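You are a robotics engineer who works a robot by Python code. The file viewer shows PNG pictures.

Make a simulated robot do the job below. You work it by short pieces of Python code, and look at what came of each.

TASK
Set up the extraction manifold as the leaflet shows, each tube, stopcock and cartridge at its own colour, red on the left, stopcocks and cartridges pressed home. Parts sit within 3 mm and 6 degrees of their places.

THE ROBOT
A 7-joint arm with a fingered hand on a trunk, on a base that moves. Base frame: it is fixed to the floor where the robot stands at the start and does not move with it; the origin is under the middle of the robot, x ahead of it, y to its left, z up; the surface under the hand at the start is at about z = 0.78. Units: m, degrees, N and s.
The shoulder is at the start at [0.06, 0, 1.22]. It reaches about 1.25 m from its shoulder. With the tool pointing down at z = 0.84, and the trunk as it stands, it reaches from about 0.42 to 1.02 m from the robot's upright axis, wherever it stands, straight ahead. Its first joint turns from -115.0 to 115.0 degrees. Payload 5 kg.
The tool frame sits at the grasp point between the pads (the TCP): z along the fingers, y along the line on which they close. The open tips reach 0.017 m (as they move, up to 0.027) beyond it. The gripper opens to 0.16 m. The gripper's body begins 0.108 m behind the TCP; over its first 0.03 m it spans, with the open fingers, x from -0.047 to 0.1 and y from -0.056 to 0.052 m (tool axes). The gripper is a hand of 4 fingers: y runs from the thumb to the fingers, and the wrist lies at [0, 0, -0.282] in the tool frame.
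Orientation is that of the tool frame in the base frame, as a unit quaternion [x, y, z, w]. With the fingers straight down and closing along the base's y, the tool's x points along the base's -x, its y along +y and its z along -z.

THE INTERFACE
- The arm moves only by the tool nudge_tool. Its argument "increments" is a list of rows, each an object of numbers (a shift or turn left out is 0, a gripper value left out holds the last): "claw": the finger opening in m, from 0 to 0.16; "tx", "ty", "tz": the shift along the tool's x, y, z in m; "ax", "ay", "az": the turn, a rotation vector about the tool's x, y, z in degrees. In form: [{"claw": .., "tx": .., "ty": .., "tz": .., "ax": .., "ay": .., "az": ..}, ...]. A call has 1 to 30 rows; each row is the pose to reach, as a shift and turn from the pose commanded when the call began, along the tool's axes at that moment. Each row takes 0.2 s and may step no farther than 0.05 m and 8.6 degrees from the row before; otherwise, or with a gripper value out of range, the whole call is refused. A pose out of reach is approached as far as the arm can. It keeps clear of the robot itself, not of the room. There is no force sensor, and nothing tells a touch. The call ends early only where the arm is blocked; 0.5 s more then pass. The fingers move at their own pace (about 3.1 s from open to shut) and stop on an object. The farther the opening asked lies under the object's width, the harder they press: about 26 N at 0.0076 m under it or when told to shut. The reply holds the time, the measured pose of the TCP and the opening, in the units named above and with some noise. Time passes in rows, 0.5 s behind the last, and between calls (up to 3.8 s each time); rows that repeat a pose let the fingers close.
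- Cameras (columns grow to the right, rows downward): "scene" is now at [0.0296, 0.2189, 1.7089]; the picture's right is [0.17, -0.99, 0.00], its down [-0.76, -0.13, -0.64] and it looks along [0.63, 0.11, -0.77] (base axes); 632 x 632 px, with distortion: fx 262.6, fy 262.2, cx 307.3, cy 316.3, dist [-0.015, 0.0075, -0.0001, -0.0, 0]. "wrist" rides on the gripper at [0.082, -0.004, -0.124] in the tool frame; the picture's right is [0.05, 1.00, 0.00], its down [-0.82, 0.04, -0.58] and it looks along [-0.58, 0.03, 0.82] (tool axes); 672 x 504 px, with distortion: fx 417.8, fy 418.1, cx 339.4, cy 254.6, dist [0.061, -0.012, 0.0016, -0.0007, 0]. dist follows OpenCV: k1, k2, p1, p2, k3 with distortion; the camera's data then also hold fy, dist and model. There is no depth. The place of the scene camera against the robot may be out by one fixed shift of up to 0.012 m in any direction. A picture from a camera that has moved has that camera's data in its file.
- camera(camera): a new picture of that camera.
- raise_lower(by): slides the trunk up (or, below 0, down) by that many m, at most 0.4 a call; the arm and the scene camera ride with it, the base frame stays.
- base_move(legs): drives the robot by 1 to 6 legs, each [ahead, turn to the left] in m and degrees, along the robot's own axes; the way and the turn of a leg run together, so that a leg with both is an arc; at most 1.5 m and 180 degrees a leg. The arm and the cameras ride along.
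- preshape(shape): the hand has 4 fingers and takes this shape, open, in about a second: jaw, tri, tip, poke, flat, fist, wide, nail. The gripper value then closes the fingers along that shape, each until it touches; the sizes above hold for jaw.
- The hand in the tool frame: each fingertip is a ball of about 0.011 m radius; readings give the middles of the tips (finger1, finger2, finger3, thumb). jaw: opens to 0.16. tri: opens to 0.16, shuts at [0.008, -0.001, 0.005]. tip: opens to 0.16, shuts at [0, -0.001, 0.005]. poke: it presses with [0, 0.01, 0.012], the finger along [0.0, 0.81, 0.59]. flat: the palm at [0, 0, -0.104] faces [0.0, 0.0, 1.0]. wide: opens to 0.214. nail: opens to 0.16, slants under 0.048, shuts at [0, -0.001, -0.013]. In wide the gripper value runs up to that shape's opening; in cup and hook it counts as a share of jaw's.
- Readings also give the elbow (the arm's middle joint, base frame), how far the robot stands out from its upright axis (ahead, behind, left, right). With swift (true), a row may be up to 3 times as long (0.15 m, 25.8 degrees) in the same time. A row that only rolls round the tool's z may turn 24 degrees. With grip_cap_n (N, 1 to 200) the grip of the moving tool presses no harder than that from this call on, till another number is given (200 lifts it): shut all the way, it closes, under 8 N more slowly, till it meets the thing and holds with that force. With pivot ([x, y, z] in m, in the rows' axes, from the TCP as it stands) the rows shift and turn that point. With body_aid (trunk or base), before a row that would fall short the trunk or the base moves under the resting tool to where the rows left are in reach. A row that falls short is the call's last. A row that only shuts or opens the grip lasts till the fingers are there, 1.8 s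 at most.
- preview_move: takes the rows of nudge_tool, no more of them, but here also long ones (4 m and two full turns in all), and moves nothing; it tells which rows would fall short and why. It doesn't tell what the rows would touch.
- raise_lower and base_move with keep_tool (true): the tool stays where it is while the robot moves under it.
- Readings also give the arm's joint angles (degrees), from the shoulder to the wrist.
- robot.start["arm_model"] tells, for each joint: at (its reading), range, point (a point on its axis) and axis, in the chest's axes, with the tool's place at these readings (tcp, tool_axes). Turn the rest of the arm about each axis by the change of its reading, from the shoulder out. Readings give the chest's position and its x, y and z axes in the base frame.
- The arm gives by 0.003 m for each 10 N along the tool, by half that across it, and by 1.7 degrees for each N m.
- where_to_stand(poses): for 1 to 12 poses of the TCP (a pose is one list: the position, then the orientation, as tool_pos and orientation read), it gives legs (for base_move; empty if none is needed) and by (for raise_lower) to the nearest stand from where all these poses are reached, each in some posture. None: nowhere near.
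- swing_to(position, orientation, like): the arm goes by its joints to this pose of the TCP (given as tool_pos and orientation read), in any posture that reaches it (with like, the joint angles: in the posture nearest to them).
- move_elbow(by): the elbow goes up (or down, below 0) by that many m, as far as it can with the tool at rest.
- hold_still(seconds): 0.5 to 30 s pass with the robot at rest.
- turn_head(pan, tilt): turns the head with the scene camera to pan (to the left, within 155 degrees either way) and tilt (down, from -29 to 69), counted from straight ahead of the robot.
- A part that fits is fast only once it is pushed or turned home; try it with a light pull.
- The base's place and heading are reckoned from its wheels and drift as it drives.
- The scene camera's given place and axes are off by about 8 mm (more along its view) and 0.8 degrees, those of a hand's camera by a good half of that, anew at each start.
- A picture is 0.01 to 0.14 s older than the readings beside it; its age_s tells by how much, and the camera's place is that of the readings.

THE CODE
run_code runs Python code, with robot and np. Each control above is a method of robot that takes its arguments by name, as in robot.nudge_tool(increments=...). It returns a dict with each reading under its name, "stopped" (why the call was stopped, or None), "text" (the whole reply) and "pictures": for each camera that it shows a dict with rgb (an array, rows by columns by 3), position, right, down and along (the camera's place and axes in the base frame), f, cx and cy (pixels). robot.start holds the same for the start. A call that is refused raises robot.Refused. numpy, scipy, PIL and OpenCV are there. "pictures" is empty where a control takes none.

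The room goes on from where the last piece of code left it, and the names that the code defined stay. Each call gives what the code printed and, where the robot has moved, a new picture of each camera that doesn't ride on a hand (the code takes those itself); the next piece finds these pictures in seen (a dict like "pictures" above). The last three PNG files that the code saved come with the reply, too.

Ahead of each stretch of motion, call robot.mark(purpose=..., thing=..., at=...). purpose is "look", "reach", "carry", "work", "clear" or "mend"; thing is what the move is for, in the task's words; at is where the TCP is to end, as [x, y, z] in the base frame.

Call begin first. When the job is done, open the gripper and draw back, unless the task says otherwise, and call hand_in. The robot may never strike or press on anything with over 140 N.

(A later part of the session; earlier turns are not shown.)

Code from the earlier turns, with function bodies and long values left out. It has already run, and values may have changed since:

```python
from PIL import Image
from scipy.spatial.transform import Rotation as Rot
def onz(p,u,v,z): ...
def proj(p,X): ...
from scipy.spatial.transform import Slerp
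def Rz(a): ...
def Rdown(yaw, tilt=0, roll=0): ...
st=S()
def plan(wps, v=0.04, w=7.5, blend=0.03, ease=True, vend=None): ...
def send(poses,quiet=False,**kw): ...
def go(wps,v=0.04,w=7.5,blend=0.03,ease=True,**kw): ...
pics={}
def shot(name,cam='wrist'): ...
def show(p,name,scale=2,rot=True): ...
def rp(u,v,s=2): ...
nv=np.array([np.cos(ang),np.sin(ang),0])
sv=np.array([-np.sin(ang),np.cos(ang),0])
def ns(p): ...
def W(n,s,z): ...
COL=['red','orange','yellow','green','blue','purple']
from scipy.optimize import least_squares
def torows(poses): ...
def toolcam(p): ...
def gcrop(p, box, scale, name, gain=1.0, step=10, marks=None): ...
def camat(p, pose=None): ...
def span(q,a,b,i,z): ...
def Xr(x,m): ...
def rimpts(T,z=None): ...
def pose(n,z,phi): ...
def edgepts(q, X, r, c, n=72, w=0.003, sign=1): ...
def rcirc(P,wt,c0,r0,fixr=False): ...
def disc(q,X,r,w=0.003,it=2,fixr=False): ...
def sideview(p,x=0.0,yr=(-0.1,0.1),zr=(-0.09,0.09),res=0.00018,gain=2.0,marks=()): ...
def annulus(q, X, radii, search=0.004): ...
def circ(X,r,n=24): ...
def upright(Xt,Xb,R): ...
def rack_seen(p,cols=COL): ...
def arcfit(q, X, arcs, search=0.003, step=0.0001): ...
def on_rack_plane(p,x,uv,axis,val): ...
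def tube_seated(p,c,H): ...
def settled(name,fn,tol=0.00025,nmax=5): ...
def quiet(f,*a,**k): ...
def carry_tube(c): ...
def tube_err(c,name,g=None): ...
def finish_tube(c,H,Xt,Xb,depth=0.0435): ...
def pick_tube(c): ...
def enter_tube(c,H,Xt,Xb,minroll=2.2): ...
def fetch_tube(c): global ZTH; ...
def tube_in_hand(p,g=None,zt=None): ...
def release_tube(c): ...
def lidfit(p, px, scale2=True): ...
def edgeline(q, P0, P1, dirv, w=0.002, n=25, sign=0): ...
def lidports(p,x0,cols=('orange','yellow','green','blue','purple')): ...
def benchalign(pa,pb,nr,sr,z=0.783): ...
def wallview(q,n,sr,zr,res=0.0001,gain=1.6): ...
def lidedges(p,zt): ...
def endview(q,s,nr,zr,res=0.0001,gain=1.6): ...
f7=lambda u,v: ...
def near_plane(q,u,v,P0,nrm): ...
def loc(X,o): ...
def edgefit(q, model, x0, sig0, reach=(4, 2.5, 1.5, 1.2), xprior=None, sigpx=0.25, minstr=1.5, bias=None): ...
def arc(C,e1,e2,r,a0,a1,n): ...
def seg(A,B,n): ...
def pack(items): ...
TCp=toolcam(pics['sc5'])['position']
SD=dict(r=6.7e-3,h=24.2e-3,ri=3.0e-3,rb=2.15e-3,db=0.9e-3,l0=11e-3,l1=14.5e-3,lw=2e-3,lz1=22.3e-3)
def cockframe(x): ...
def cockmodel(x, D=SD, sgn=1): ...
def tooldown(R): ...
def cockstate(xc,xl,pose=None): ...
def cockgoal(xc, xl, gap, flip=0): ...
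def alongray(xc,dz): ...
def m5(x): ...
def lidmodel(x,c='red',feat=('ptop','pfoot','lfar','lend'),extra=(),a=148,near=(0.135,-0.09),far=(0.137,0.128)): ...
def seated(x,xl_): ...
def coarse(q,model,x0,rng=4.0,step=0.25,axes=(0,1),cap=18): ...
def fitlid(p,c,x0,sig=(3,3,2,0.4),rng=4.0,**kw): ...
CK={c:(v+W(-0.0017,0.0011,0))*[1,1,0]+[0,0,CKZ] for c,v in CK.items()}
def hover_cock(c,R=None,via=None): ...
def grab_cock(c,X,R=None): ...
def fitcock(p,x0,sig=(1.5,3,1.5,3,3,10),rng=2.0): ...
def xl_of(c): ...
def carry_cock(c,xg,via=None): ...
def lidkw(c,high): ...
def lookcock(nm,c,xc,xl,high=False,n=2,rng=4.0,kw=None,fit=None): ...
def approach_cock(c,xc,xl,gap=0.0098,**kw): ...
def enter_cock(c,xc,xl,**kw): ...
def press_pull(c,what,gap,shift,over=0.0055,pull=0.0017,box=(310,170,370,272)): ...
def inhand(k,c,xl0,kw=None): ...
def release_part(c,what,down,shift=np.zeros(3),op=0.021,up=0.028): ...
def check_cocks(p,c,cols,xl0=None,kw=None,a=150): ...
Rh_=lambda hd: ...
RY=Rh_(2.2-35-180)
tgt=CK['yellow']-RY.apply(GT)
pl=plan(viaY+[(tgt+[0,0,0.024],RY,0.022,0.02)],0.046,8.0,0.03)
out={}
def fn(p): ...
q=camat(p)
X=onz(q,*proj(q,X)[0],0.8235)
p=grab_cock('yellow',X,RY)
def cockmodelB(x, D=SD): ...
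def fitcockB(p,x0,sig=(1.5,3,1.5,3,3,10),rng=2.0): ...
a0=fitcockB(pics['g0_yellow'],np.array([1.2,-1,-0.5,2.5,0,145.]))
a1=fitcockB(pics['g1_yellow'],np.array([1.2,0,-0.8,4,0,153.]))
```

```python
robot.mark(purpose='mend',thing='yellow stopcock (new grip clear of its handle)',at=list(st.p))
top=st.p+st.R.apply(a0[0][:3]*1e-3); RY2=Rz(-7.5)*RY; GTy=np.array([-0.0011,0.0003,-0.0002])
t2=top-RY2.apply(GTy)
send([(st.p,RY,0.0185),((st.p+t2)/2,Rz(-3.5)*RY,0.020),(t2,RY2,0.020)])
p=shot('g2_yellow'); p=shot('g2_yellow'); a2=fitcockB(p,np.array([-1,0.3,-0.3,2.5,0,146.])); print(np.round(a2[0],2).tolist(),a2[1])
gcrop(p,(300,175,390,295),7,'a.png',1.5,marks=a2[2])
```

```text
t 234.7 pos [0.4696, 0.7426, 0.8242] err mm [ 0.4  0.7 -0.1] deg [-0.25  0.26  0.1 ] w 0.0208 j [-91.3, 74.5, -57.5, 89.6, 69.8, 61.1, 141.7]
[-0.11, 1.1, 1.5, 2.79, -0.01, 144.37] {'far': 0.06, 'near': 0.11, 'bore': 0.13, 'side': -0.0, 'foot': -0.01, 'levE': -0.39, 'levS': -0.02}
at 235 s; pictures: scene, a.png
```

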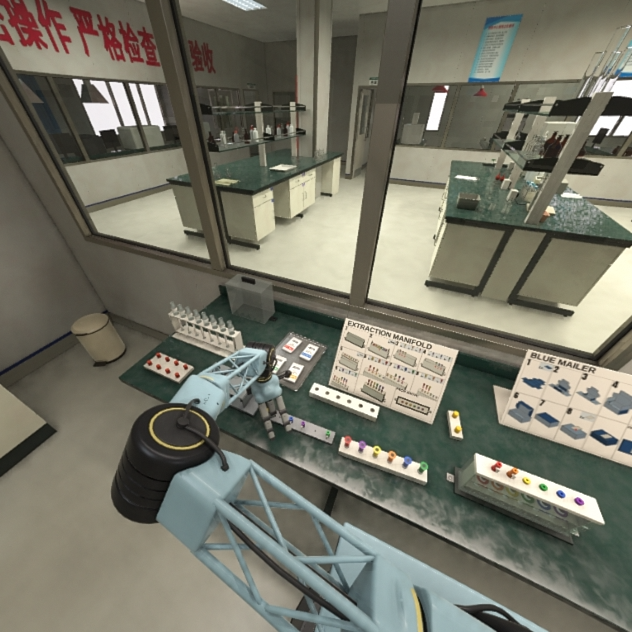

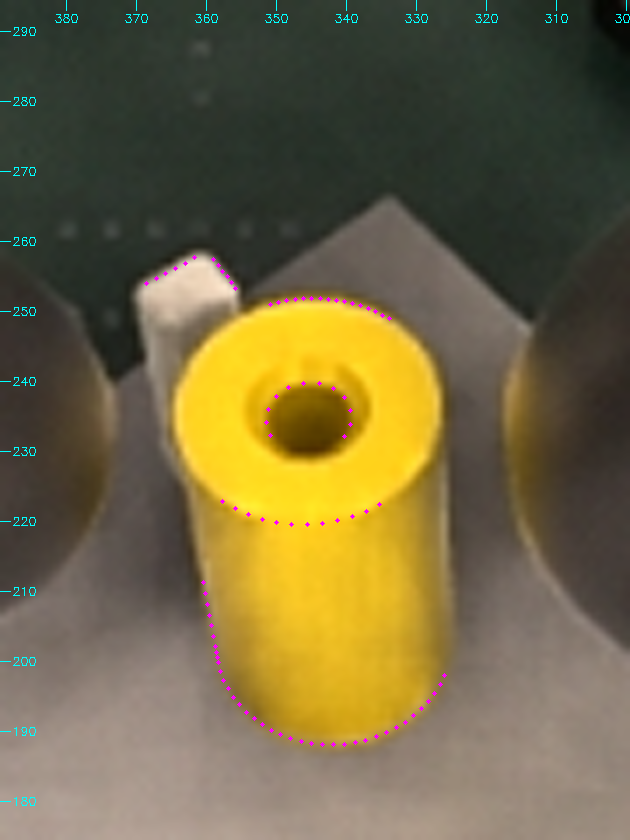

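```python
t3=st.p+st.R.apply([0.0014,0.0005,0.0014])
r=send([(t3,RY2,None),(t3,RY2,0.004)],grip_cap_n=8); print(r['fingertips'])
p=shot('g3_yellow'); a3=fitcockB(p,np.array([-1.3,0.7,-1,4,0,147.])); print(np.round(a3[0],2).tolist(),a3[1])
gcrop(p,(300,175,390,295),7,'a.png',1.5,marks=a3[2])
```

```text
t 236.2 pos [0.4695, 0.74, 0.8221] err mm [-0.8 -0.9 -0.8] deg [-0.25  0.27  0.21] w 0.01 j [-91.2, 74.5, -57.3, 89.7, 69.8, 60.9, 141.5]
[[0.0301, 0.1097, -0.0032], [-0.0001, 0.0141, 0.0058], [-0.0303, 0.1124, -0.0031], [-0.0009, -0.0171, 0.0046]]
[-0.84, 0.48, -1.03, 3.28, -0.34, 144.97] {'far': 0.05, 'near': 0.13, 'bore': 0.19, 'side': 0.06, 'foot': -0.04, 'levE': -0.34, 'levS': 0.01}
at 236 s; pictures: scene, a.png
```

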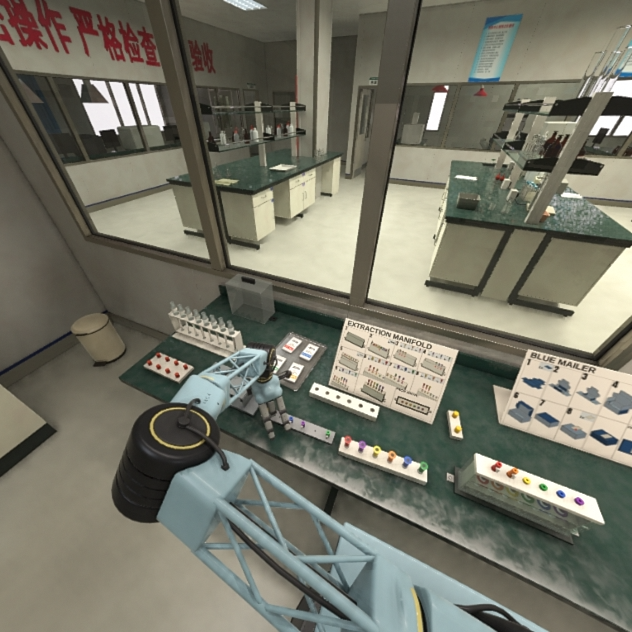

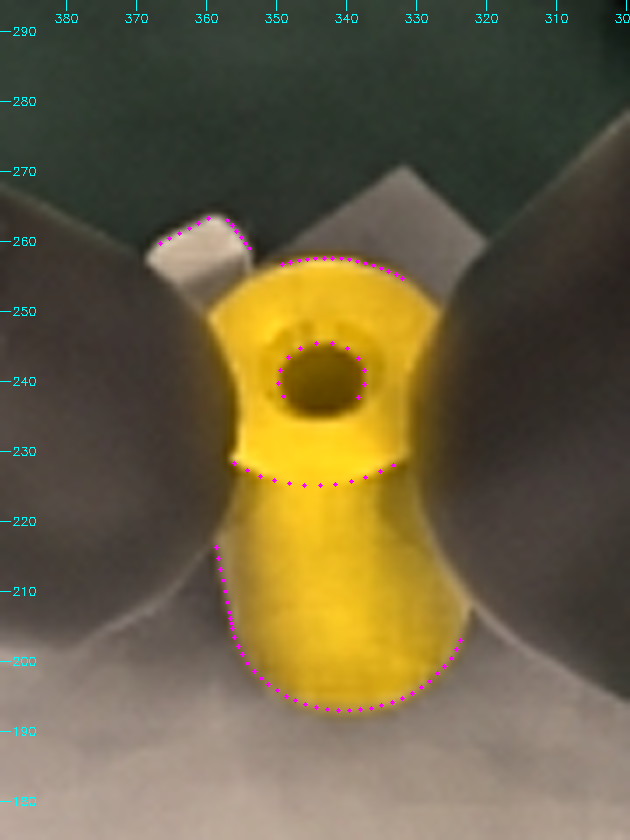

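```python
lv=Rz(-0.35).apply(sv); PORT={c:W(0.7120,-0.1590,0.9390)-lv*i*0.0381 for i,c in enumerate(COL)}
xe=a3[0].copy(); xe[:3]+=[-0.4,0.3,-0.6]; xe[3]=4.0; xe[4]=0
xlY=xl_of('yellow')+[3.2,-2.2,0,0.15]
hov,Rh=cockgoal(xe,xlY,0.0165); print(Rh.as_euler('zyx',degrees=True))
p0=st.p.copy()
wps=[(p0+[0,0,0.022],RY2,None,0.012),(p0+W(0.004,-0.03,0.095),RY2,None),(W(0.70,0.15,0.985),Rh,None),(W(0.712,-0.08,1.012),Rh,None),(hov*[1,1,0]+[0,0,1.008],Rh,None),(hov,Rh,None,0.012)]
pl=plan(wps,0.046,7.5,0.025); print(len(pl)); r=robot.preview_move(increments=torows(pl[:30])); print(r['text'])
if len(pl)<=30 and 'every row' in r['text']:
    robot.mark(purpose='carry',thing='yellow stopcock',at=list(hov-[0,0,0.0165]))
    send(pl,grip_cap_n=20); print(st.last['fingertips'])
    p=shot('p1_yellow'); p=shot('p1_yellow'); show(p,'a.png')
```

```text
[ 17.0381445   -1.17377679 176.17582759]
24
every row is in reach
fingertips at the last pose, as now bent (base frame): [[0.75, -0.115, 0.988], [0.749, -0.015, 0.972], [0.692, -0.098, 0.989], [0.758, 0.015, 0.972]]
t 241.5 pos [0.7513, -0.0016, 0.9763] err mm [-3.2 -0.9 -1.3] deg [-0.03  0.2  -0.42] w 0.0041 j [-31.9, 48.1, -67.0, 128.6, 59.3, 47.3, 49.8]
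[[0.0301, 0.1231, -0.0142], [0.0, 0.0133, 0.0058], [-0.0293, 0.1245, -0.0151], [0.0, -0.0154, 0.0035]]
at 241 s; pictures: scene, a.png
```

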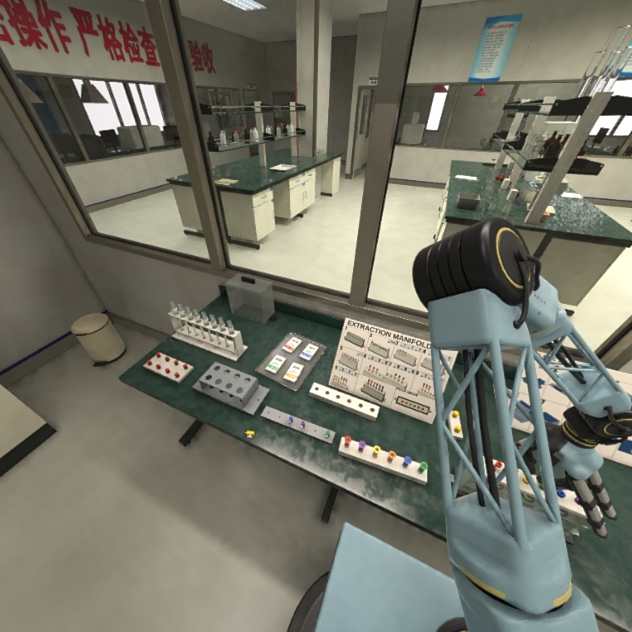

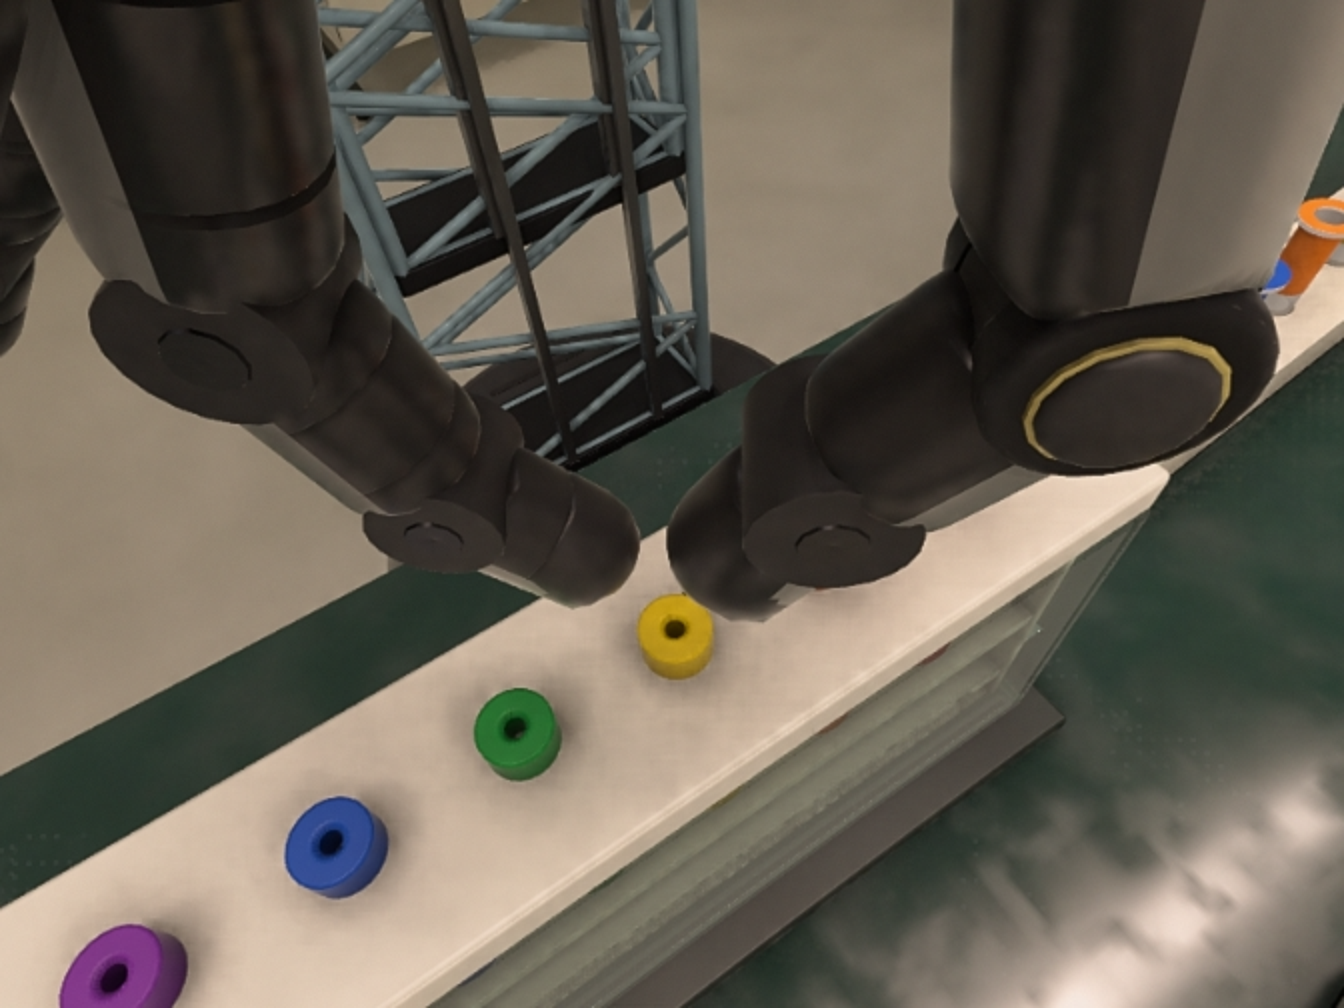

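```python
S=shot('s_drop','scene'); acc=np.mean([shot('s_drop','scene')['rgb'].astype(np.float32) for i in range(6)],0).astype(np.uint8)
Image.fromarray(acc[400:455,230:310]).resize((1280,880),Image.BICUBIC).save('a.png')
f16=lambda u,v:(230+(u+0.5)/16-0.5,400+(v+0.5)/16-0.5)
off=W(0.0006,-0.0087,0)
print(ns(onz(S,250,433,0.79)+off))
for uv in [(230,441),(260,456),(300,475)]: print(ns(onz(S,*uv,0.783)+off))
```

```text
[0.5718 0.5787 0.79  ]
[0.5201 0.6302 0.783 ]
[0.5205 0.5052 0.783 ]
[0.5235 0.355  0.783 ]
at 241 s; pictures: a.png
```

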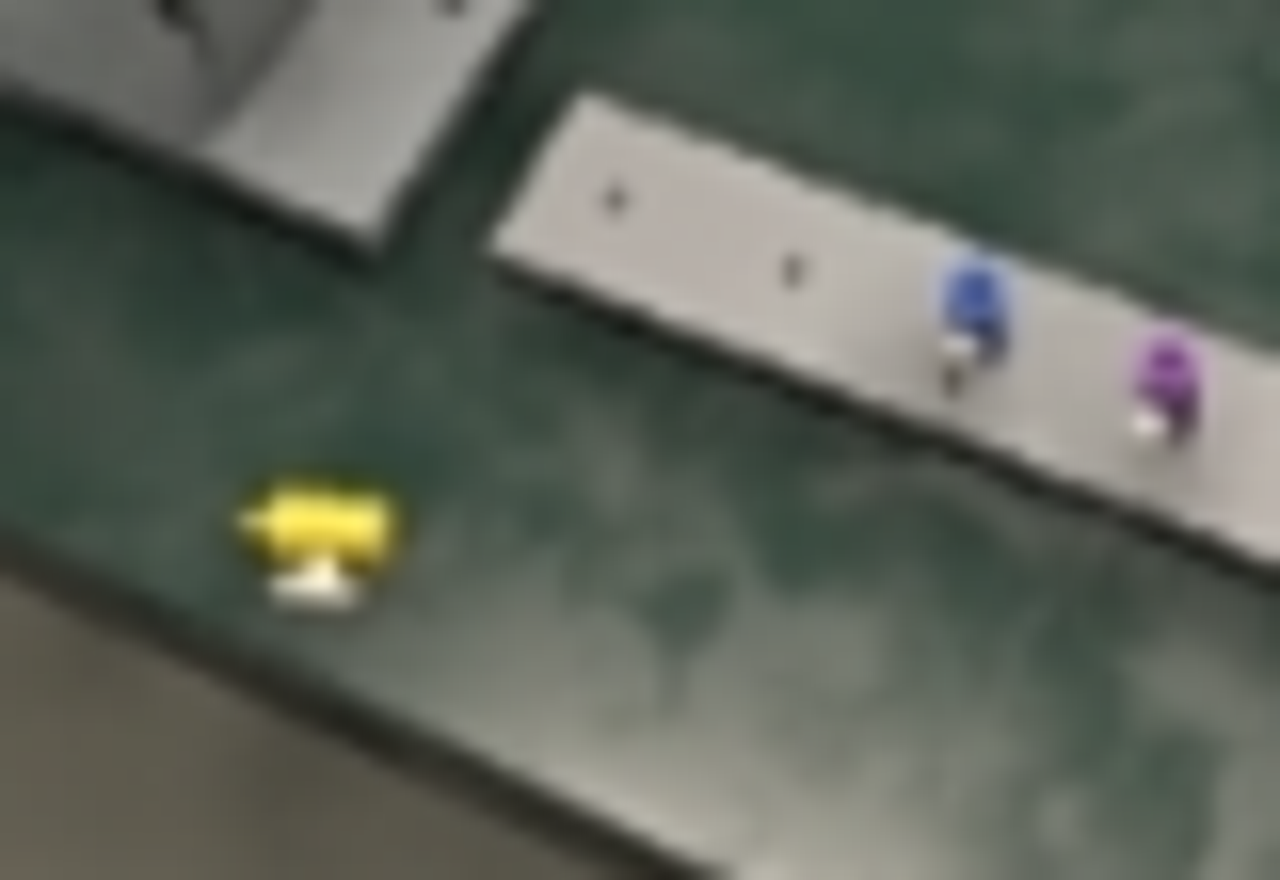

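```python
a_=onz(S,*f16(243,520),0.79)+off; b_=onz(S,*f16(392,522),0.79)+off; print(ns(a_),ns(b_),np.degrees(np.arctan2((a_-b_)@sv,(a_-b_)@nv)),np.linalg.norm(a_-b_))
AM=robot.start['arm_model']; JP=np.array(AM['point']); JA=np.array(AM['axis']); J0=np.array(AM['at']); JR=np.array(AM['range'])
print([k for k in st.last])
CH=np.array(st.last['chest position']); CA=np.array(st.last['chest axes']).T
def FK(j,frames=False):
    R=np.eye(3); t=np.zeros(3); F=[]
    for i in range(7):
        Ri=Rot.from_rotvec(JA[i]/np.linalg.norm(JA[i])*np.radians(j[i]-J0[i])).as_matrix(); t=t+R@(JP[i]-Ri@JP[i]); R=R@Ri; F.append(CH+CA@(R@JP[i]+t))
    p=CH+CA@(R@np.array(AM['tcp'])+t); Rt=CA@R@np.array(AM['tool_axes']).T
    return (p,Rot.from_matrix(Rt),F) if frames else (p,Rot.from_matrix(Rt))
p_,R_=FK(st.last['joint angles']); print(p_,st.p,(R_.inv()*st.R).as_rotvec(degrees=True))
def IK(p,R,j0,wj=0.02):
    def f(j):
        a,b=FK(j); return np.r_[(a-p)*1000,(b.inv()*R).as_rotvec(degrees=True)*3,(j-j0)*wj]
    o=least_squares(f,np.clip(j0,JR[:,0]+3.1,JR[:,1]-3.1),bounds=(JR[:,0]+3,JR[:,1]-3)); return o.x,np.linalg.norm(o.fun[:6])
YL=(a_+b_)/2; hd=np.degrees(np.arctan2((a_-b_)@sv,(a_-b_)@nv))
rng_=np.random.default_rng(0)
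for nm,P,R in [('pick',YL+[0,0,0.004],Rdown(18.3+hd,25)),('place',PORT['yellow']+[0,0,0.012],Rdown(18.3+90,-65))]:
    sols=[]
    for k in range(40):
        j,e=IK(P,R,rng_.uniform(JR[:,0]*0.8,JR[:,1]*0.8)*[0.6,0.6,0.5,1,1,1,1])
        if e<1 and all(np.abs(j-s).max()>35 for s in sols): sols.append(j)
    print(nm)
    for s in sols: print('  ',np.round(s),'elbow',ns(FK(s,True)[2][3]))
```

```text
[0.5669 0.5982 0.79  ] [0.5805 0.5671 0.79  ] 113.6122877235615 0.03397424660206915
['stopped', 'text', 't', 'tool_pos', 'orientation', 'width', 'shape', 'fingertips', 'joint angles', 'elbow', "joints allow a turn about the tool's z of", 'trunk travel left (down, up)', 'robot x, y, heading', 'stands out', 'chest position', 'chest axes', 'head pan, tilt', 'pictures']
[ 0.75099762 -0.00203513  0.97832518] [ 7.54472819e-01 -7.14032660e-04  9.77623043e-01] [ 0.11755329  0.20529123 -0.36808879]
pick
   [-68.  56. -15. 107.  88.  32. 134.] elbow [0.4472 0.3643 1.4641]
   [ -8.  88.  68. 107. -95.  44. -89.] elbow [0.7585 0.0652 1.2185]
   [ -29.   62.   34.  107.  -44.    9. -117.] elbow [0.6583 0.204  1.4238]
   [-39.  57.  21. 107.  37.   8. 169.] elbow [0.6042 0.2523 1.4555]
   [-33.  60.  30. 107. 161.  -7.  40.] elbow [0.6403 0.2208 1.4366]
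   [-16.  73.  53. 107.  98. -25.  90.] elbow [0.7267 0.1277 1.3382]
   [ -34.   59.   28.  107.   -6.    7. -151.] elbow [0.6328 0.2277 1.4413]
   [ -46.   56.   12.  107. -117.  -13.  -33.] elbow [0.5673 0.2819 1.4671]
   [ -37.   58.   24.  107. -161.   -7.    5.] elbow [0.6176 0.241  1.4494]
place
   [ -67.   87.  -67.  132. -145.  -22.  -13.] elbow [0.5074 0.4048 1.2269]
   [-70.  95. -71. 132.  51.  27. 153.] elbow [0.4858 0.4127 1.1663]
   [-14.  47.  -7. 132. 100. -60.  88.] elbow [0.6535 0.0523 1.528 ]
   [ 19.  52.  29. 132.  89. -87.  90.] elbow [ 0.6685 -0.1539  1.4967]
   [-57.  71. -55. 132. 152. -20.  46.] elbow [0.5607 0.3458 1.3624]
   [ -63.   80.  -62.  132.    9.   18. -169.] elbow [0.5302 0.3864 1.2875]
   [ 11.  49.  20. 132. -88.  80. -90.] elbow [ 0.6679 -0.1013  1.5146]
   [-32.  51. -26. 132. -72.  46. -97.] elbow [0.6308 0.1642 1.5025]
at 241 s; pictures: none, as the robot has not moved
```

```python
YL=W(0.5755,0.5785,0.79); HD=113.6; T1=25
RP=Rdown(18.3+HD,T1)
robot.mark(purpose='mend',thing='yellow stopcock (fallen on the bench)',at=list(YL+[0,0,0.004]))
go([(st.p+W(-0.01,0.01,0.04),st.R,0.02)],v=0.03)
r=robot.preshape(shape='nail'); st.claw=0.16; st.last=r; print(r['fingertips'])
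Rm=Rdown(18.3+130,10)
wps=[(W(0.68,0.0,1.0),Rdown(18.3+138,4),0.11),(W(0.60,0.42,0.93),Rdown(18.3+120,20),0.05),(YL+[0,0,0.05],RP,0.034,0.03)]
pl=plan(wps,0.046,7.5,0.05); print(len(pl)); r=robot.preview_move(increments=torows(pl[:30])); print(r['text'])
if len(pl)<=30 and 'every row' in r['text']:
    send(pl,grip_cap_n=5); print(st.last['fingertips'])
    p=shot('y1'); p=shot('y1'); show(p,'a.png')
```

```text
t 242.3 pos [0.7393, 0.0058, 1.0184] err mm [-2.5  0.2  0.8] deg [-0.04  0.1   0.04] w 0.0197 j [-37.2, 44.9, -72.9, 129.8, 54.5, 49.6, 52.7]
[[0.0301, 0.1231, -0.0142], [-0.0006, 0.088, 0.0073], [-0.0293, 0.1245, -0.0151], [0.0, -0.091, 0.0057]]
22
every row is in reach
fingertips at the last pose, as now bent (base frame): [[0.294, 0.624, 0.839], [0.296, 0.673, 0.833], [0.258, 0.663, 0.866], [0.429, 0.792, 0.834]]
t 248.1 pos [0.3627, 0.7322, 0.8391] err mm [-2.   2.3 -0.9] deg [0.17 0.11 0.06] w 0.0341 j [-89.4, 61.5, -44.1, 108.6, 96.6, 54.7, 139.2]
[[0.029, 0.1209, -0.0123], [0.0003, 0.0263, -0.0119], [-0.0295, 0.1227, -0.0118], [0.0004, -0.0305, -0.0149]]
at 248 s; pictures: scene, a.png
```

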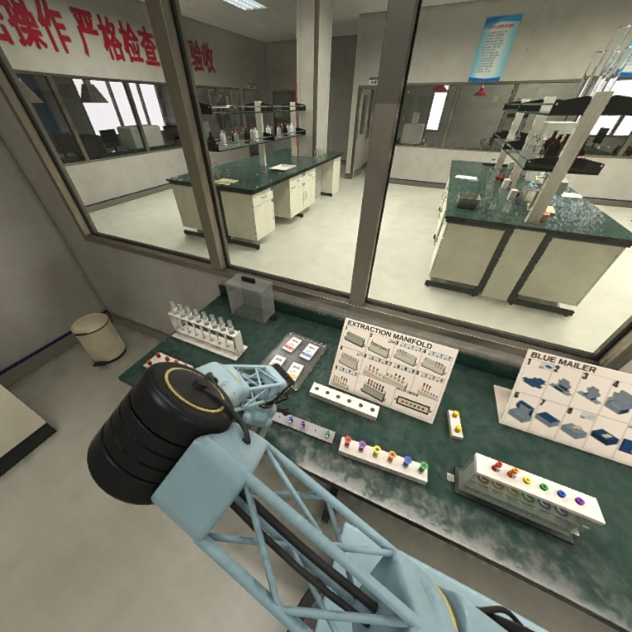

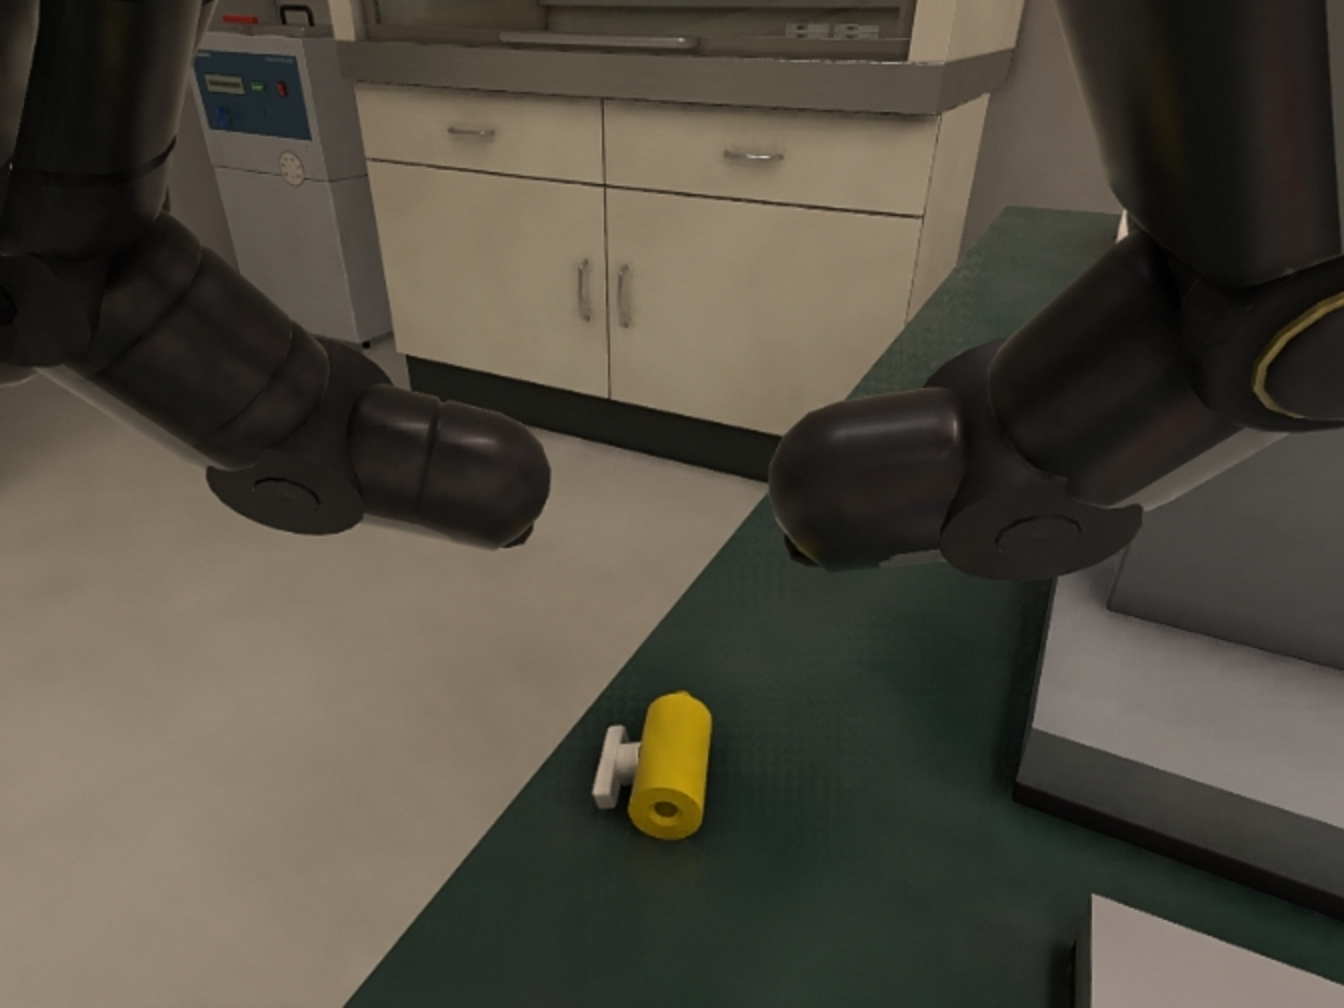

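```python
p=pics['y1']; q=camat(p)
gcrop(p,(300,75,385,170),10,'a.png',1.6,step=5)
Image.fromarray(sideview(p,0.0,(-0.075,0.075),(-0.04,0.02),0.00012,2.2)).save('b.png')
```

```text
at 248 s; pictures: a.png, b.png
```

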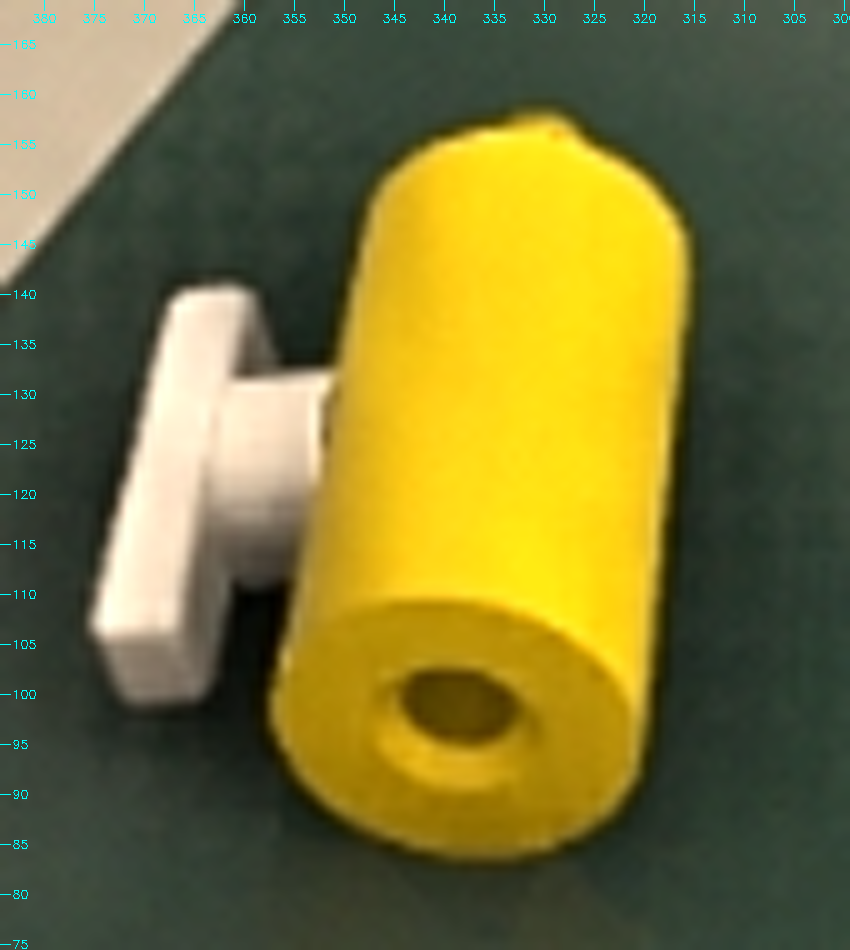

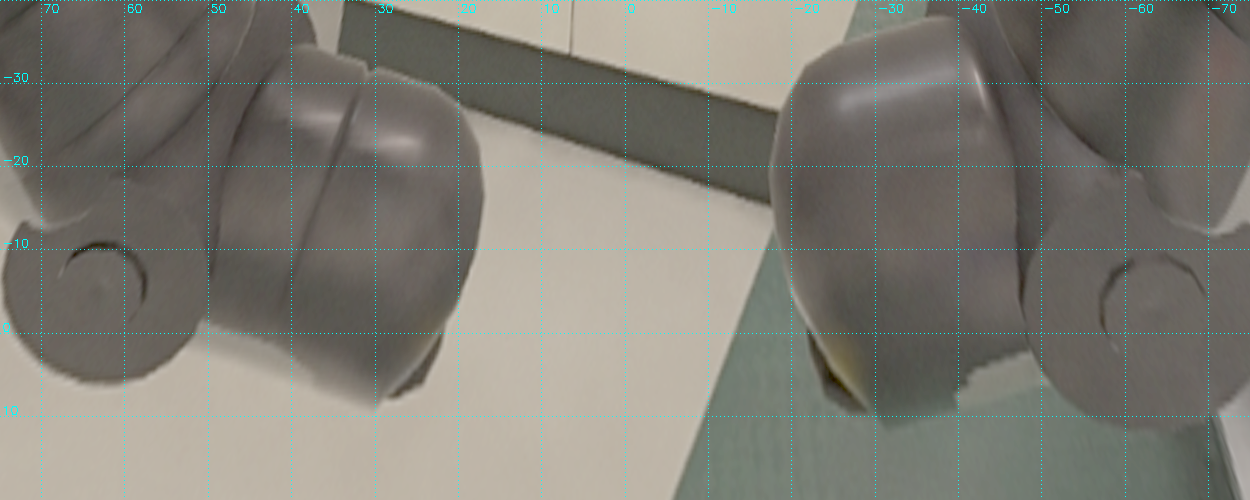

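```python
def partmodel(C,d,hx,cam,feat,D=SD,lev=None):
    # C top centre, d axis toward the tip, hx handle direction; silhouettes for the camera at cam
    hy=np.cross(d,hx); c=cam-C; cr=c-(c@d)*d; e1=cr/np.linalg.norm(cr); e2=np.cross(d,e1); da=np.degrees(np.arccos(D['r']/np.linalg.norm(cr))); u=lambda a:np.cos(np.radians(a))*e1+np.sin(np.radians(a))*e2
    it=[]
    for f in feat:
        k=f[0]
        if k=='top': it.append(('top%d'%f[1],arc(C,e1,e2,D['r'],f[1],f[2],max(6,int((f[2]-f[1])/7)))))
        if k=='foot': it.append(('foot%d'%f[1],arc(C+d*D['h'],e1,e2,D['r'],f[1],f[2],max(6,int((f[2]-f[1])/7)))))
        if k=='side': it.append(('side%d'%f[1],seg(C+u(f[1]*da)*D['r']+d*f[2]*1e-3,C+u(f[1]*da)*D['r']+d*f[3]*1e-3,12)))
        if k=='bore': it.append(('bore',arc(C+d*D['db'],e1,e2,D['rb'],f[1],f[2],10)))
        if k=='line':
            A,B=[C+1e-3*(x[0]*hx+x[1]*hy+x[2]*d) for x in f[2:4]]; it.append((f[1],seg(A,B,8)))
    return pack(it)
def lying(x):
    C=W(*(x[:3]*1e-3)); d=Rz(x[3]).apply(nv); s_=Rz(x[3]).apply(sv); hx=np.cos(np.radians(x[4]))*s_-np.sin(np.radians(x[4]))*np.array([0,0,1.]); return C,d,hx
C0=onz(q,338.5,96.5,0.7897); print(ns(C0))
C,d,hx=lying(np.r_[ns(C0)*1e3,108,17]); print(np.cross(d,hx))
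FL=[('top',0,359),('side',1,1,22),('side',-1,1,22),('foot',-70,-20),('foot',20,70),('line','lo',(14.6,-2.3,6),(14.6,-2.3,21)),('line','le',(11.3,2.3,4.7),(14.2,2.3,4.7)),('line','lf',(11.3,-2.3,22.2),(14.2,-2.3,22.2))]
mL=lambda x:partmodel(*lying(x),q['position'],FL)
x0=coarse(q,mL,np.r_[ns(C0)*1e3,108,17],6,0.5,axes=(3,4))
xL,inf,uv,sd=edgefit(q,mL,x0,[3,3,3,5,6],reach=(3,2,1.5)); print(np.round(xL,2).tolist(),inf,np.round(sd,2))
C,d,hx=lying(xL)
gcrop(p,(300,75,385,170),10,'a.png',1.6,step=5,marks=np.vstack([uv,proj(q,[C+d*(0.0238+L)+[0,0,0.0019] for L in (0.006,0.007,0.008,0.009)])]))
print('edge',ns(onz(q,*rp(347,1003),0.783)),ns(onz(q,*rp(760,498),0.783)))
```

```text
[0.5854 0.5638 0.7897]
[-0.23563063 -0.1730879   0.95630476]
[585.9, 562.33, 791.54, 109.14, 22.17] {'top0': 0.0, 'side1': 0.04, 'side-1': -0.07, 'foot-70': -0.05, 'foot20': 0.07, 'lo': 0.44, 'le': 0.32, 'lf': -0.14} [0.06 0.13 0.17 0.1  0.22]
edge [0.5547 0.5153 0.783 ] [0.5556 0.6939 0.783 ]
at 248 s; pictures: a.png
```

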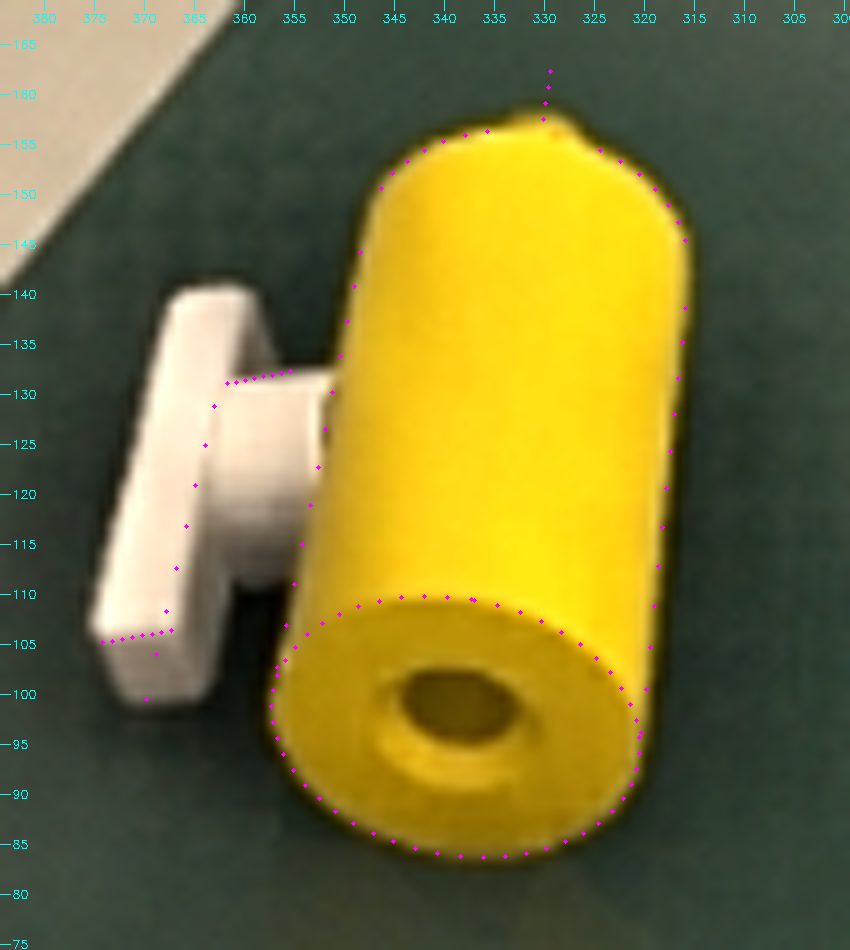

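```python
r=robot.preshape(shape='tip'); st.claw=0.16; st.last=r; print(r['fingertips'])
GP=np.array([0.0015,0.0002,0.005])     # middle between the closed tips, in the camera's tool frame
T1=42; RP=Rdown(18.3+xL[3]+12.5,T1)*Rot.from_rotvec([-3,0,0],degrees=True)
CL=W(*(xL[:3]*1e-3)); tg=CL+[0,0,0.0043]-RP.apply(GP)
corners=np.array([[x_,y_,z_] for x_ in (-0.047,0.1) for y_ in (-0.056,0.052) for z_ in (-0.108,-0.138)])
print(np.array([ns(tg+RP.apply(c_)) for c_ in corners])); print([ns(tg+RP.apply(c_)) for c_ in ([0.03,0.124,-0.014],[0.03,0.095,0.004],[0.03,0.11,-0.004])])
hovp=tg+[0,0,0.02]
pl=[(st.p+(hovp-st.p)*f,Slerp([0,1],Rot.concatenate([st.R,RP]))(f),max(0.022,0.16-0.138*g)) for f,g in zip([0.03,0.08,0.15,0.25,0.36,0.48,0.6,0.72,0.82,0.9,0.96,1.0],np.linspace(0.12,1.05,12))]
r=robot.preview_move(increments=torows(pl)); print(r['text'])
```

```text
[[0.0301, 0.125, -0.0156], [-0.0002, 0.0895, 0.0071], [-0.0295, 0.1227, -0.0118], [-0.0002, -0.0863, 0.0059]]
[[0.6584 0.5629 0.91  ]
 [0.6702 0.5467 0.9322]
 [0.5685 0.5032 0.9142]
 [0.5804 0.4869 0.9364]
 [0.7157 0.4699 0.8116]
 [0.7275 0.4537 0.8339]
 [0.6258 0.4101 0.8158]
 [0.6377 0.3939 0.8381]]
[array([0.5015, 0.4655, 0.7957]), array([0.5185, 0.4913, 0.7812]), array([0.5092, 0.4786, 0.7877])]
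every row is in reach
fingertips at the last pose, as now bent (base frame): [[0.329, 0.598, 0.816], [0.322, 0.649, 0.819], [0.295, 0.63, 0.854], [0.431, 0.787, 0.812]]
at 249 s; pictures: scene
```

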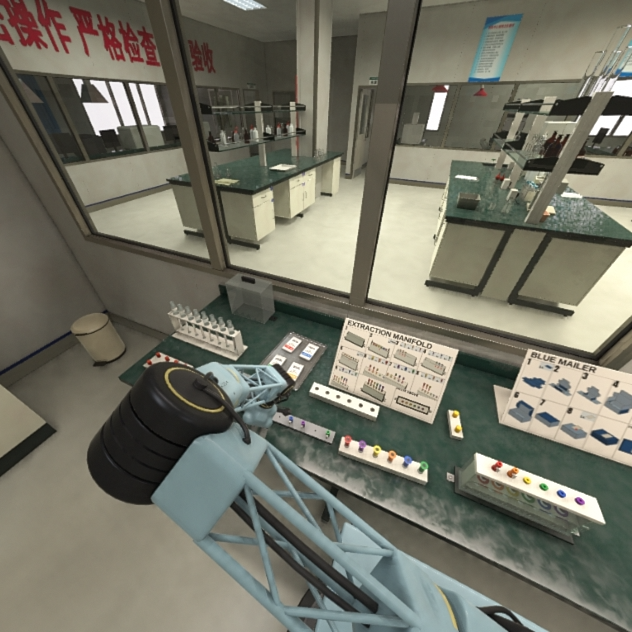

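```python
T1=32; RP=Rdown(18.3+xL[3]+12.5,T1)*Rot.from_rotvec([-3,0,0],degrees=True); tg=CL+[0,0,0.0043]-RP.apply(GP)
print(np.array([ns(tg+RP.apply(c_)) for c_ in corners[4:]])); print([ns(tg+RP.apply(c_)) for c_ in ([0.03,0.124,-0.014],[0.03,0.11,-0.004])])
j=np.array(st.last['joint angles']); jp,e=IK(tg,RP,j); print('pick',np.round(jp),e)
for hole,h in [('red',137),('orange',87),('orange',120)]:
    R2=Rdown(18.3+h,T1-90)*Rot.from_rotvec([-3,0,0],degrees=True); P2=CK[hole]-R2.apply(GP); jj=jp.copy(); sl=Slerp([0,1],Rot.concatenate([RP,R2])); L=[]
    for f in np.linspace(0.1,1,10):
        jj,e=IK(tg+(P2-tg)*f+[0,0,0.04*np.sin(np.pi*f)],sl(f),jj); L.append(e)
    print(hole,h,np.round(jj),round(max(L),2),'elbow',ns(FK(jj,True)[2][3]))
hovp=tg+[0,0,0.02]
pl=[(st.p+(hovp-st.p)*f,Slerp([0,1],Rot.concatenate([st.R,RP]))(f),max(0.021,0.16-0.139*g)) for f,g in zip([0.03,0.08,0.15,0.25,0.36,0.48,0.6,0.72,0.82,0.9,0.96,1.0],np.linspace(0.12,1.05,12))]
send(pl); print(st.last['fingertips'])
p=shot('y2'); p=shot('y2'); show(p,'a.png')
```

```text
[[0.7131 0.4742 0.8368]
 [0.7227 0.4615 0.8623]
 [0.6228 0.415  0.8416]
 [0.6325 0.4023 0.867 ]]
[array([0.5012, 0.4659, 0.8023]), array([0.5097, 0.4778, 0.7932])]
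pick [-81.  67. -40. 105.  97.  64. 126.] 0.003592174678024423
red 137 [-108.  128. -113.   78.   75.   94.  169.] 12.9 elbow [0.185  0.3601 0.9239]
orange 87 [ -98.  125. -107.   84.   72.  112.  169.] 60.29 elbow [0.2593 0.3833 0.9451]
orange 120 [-109.  132. -108.   91.   74.  100.  168.] 7.4 elbow [0.1892 0.3367 0.894 ]
t 251.9 pos [0.38, 0.7196, 0.8196] err mm [-1.   2.3 -1.3] deg [-0.3  -0.21 -0.  ] w 0.0262 j [-81.5, 64.6, -41.1, 105.4, 95.3, 64.2, 127.7]
[[0.0301, 0.1238, -0.0136], [-0.0001, 0.0206, 0.0062], [-0.0311, 0.1208, -0.0108], [0.0004, -0.0284, 0.0046]]
at 252 s; pictures: scene, a.png
```

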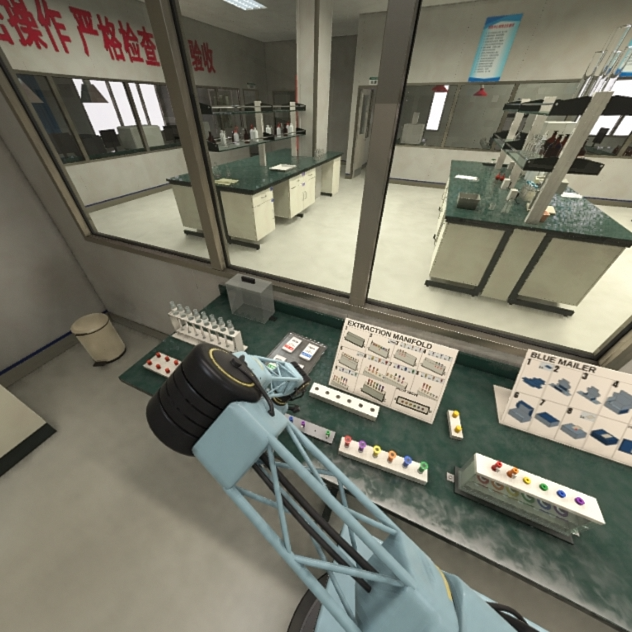

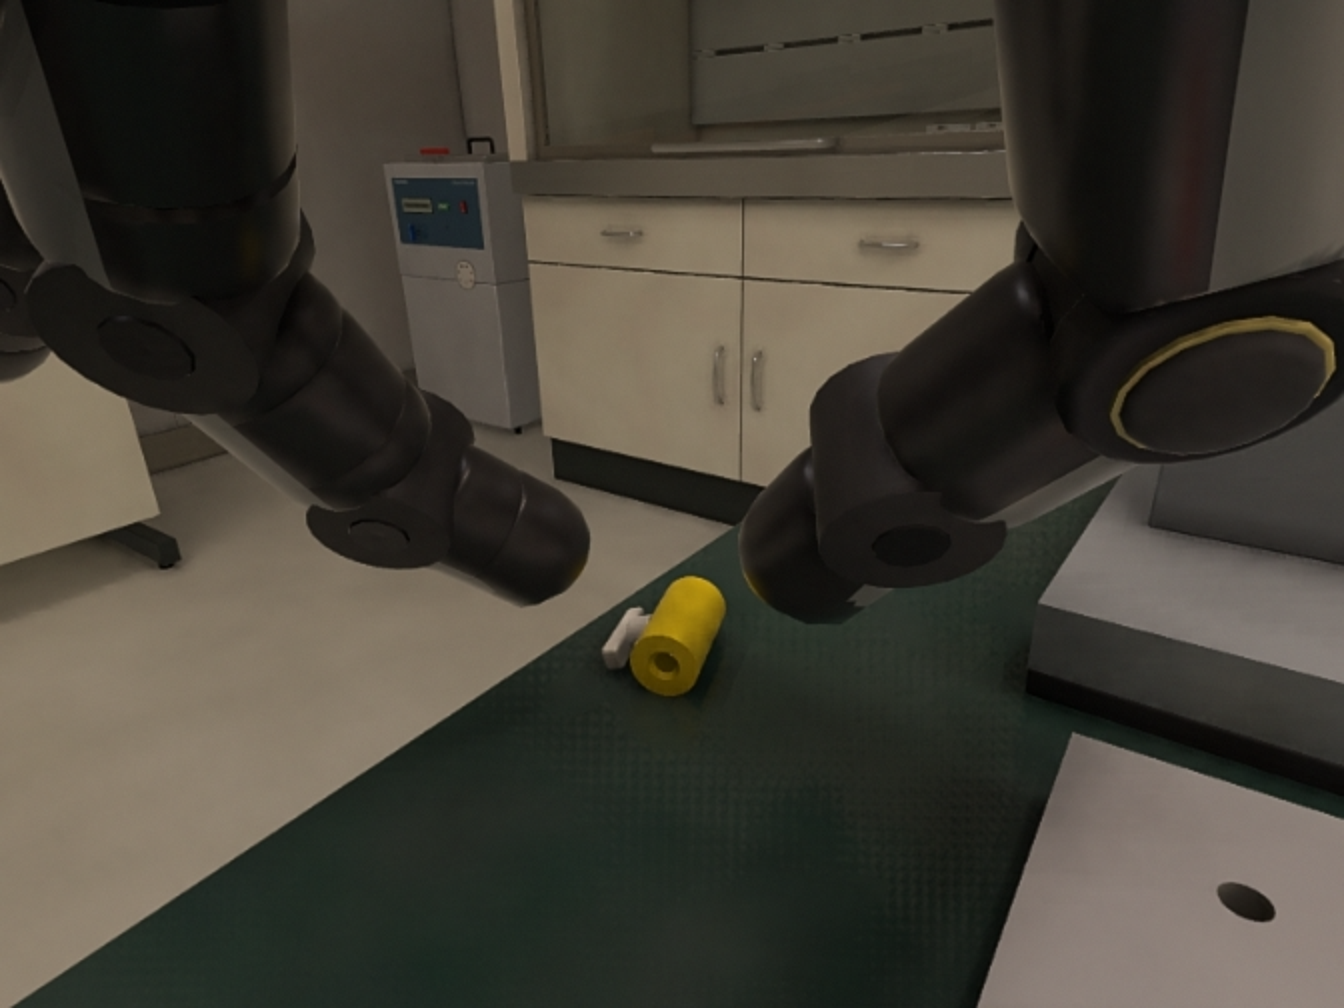

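```python
for h in [160,180,200,220,240,260,280,300]:
    R2=Rdown(18.3+h,T1-90)*Rot.from_rotvec([-3,0,0],degrees=True); P2=CK['red']-R2.apply(GP); jj=jp.copy(); sl=Slerp([0,1],Rot.concatenate([RP,R2])); L=[]; JJ=[]; low=[]
    for f in np.linspace(0.07,1,14):
        P=tg+(P2-tg)*f+[0,0,0.05*np.sin(np.pi*f)**0.5]; jj,e=IK(P,sl(f),jj); L.append(e); JJ.append(jj); low.append(sl(f).apply(np.vstack([corners,[[0.03,0.115,0.007],[-0.03,0.115,0.007]]]))[:,2].min())
    JJ=np.array(JJ); print(h,'rot',round(np.degrees((RP.inv()*R2).magnitude())),np.round(jj),round(max(L),2),'margin',np.round(np.minimum(JJ-JR[:,0],JR[:,1]-JJ).min()),'elbow',ns(FK(jj,True)[2][3]),'lowest',np.round(min(low),3))
p=pics['y2']; q=camat(p)
FL=[('top',0,359),('side',1,1,22),('side',-1,1,22),('foot',-70,70)]
mL=lambda x:partmodel(*lying(x),q['position'],FL)
x0=coarse(q,mL,xL,4,0.25,axes=(0,2))
xL2,inf,uv,sd=edgefit(q,mL,x0,[3,3,3,3,0.01],reach=(3,2,1.5)); print(np.round(xL2,2).tolist(),inf,np.round(sd,2))
gcrop(p,(295,140,385,230),10,'a.png',1.8,step=5,marks=uv)
```

```text
160 rot 96 [-109.   83.  -58.   94.   25.   38.  169.] 42.49 margin 3.0 elbow [0.1466 0.4496 1.2593] lowest -0.03
180 rot 104 [-109.   74.  -50.  109.   11.    7.  169.] 38.81 margin 3.0 elbow [0.1462 0.4391 1.328 ] lowest -0.037
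200 rot 114 [-109.   74.  -51.  116.  161.   13.    5.] 42.34 margin 3.0 elbow [0.1472 0.4377 1.335 ] lowest -0.044
220 rot 125 [-109.   80.  -56.  124.  161.   44.   -7.] 37.29 margin 3.0 elbow [0.1467 0.4469 1.285 ] lowest -0.052
240 rot 138 [-75.  63. -28. 126. 161.  66. -61.] 23.96 margin 3.0 elbow [0.4161 0.4037 1.4117] lowest -0.061
260 rot 151 [-94.  87. -54. 124. 161.  90. -39.] 0.02 margin 3.0 elbow [0.278  0.4659 1.2237] lowest -0.07
280 rot 165 [-88.  93. -61. 116. 149. 106. -45.] 0.0 margin 9.0 elbow [0.33   0.4598 1.1731] lowest -0.079
300 rot 179 [-78.  89. -59. 104. 128. 109. -60.] 0.0 margin 6.0 elbow [0.4154 0.4436 1.2112] lowest -0.089
[585.82, 563.68, 791.48, 109.45, 22.17] {'top0': 0.08, 'side1': -0.07, 'side-1': -0.05, 'foot-70': -0.1} [0.12 0.17 0.13 0.12 0.01]
at 252 s; pictures: a.png
```

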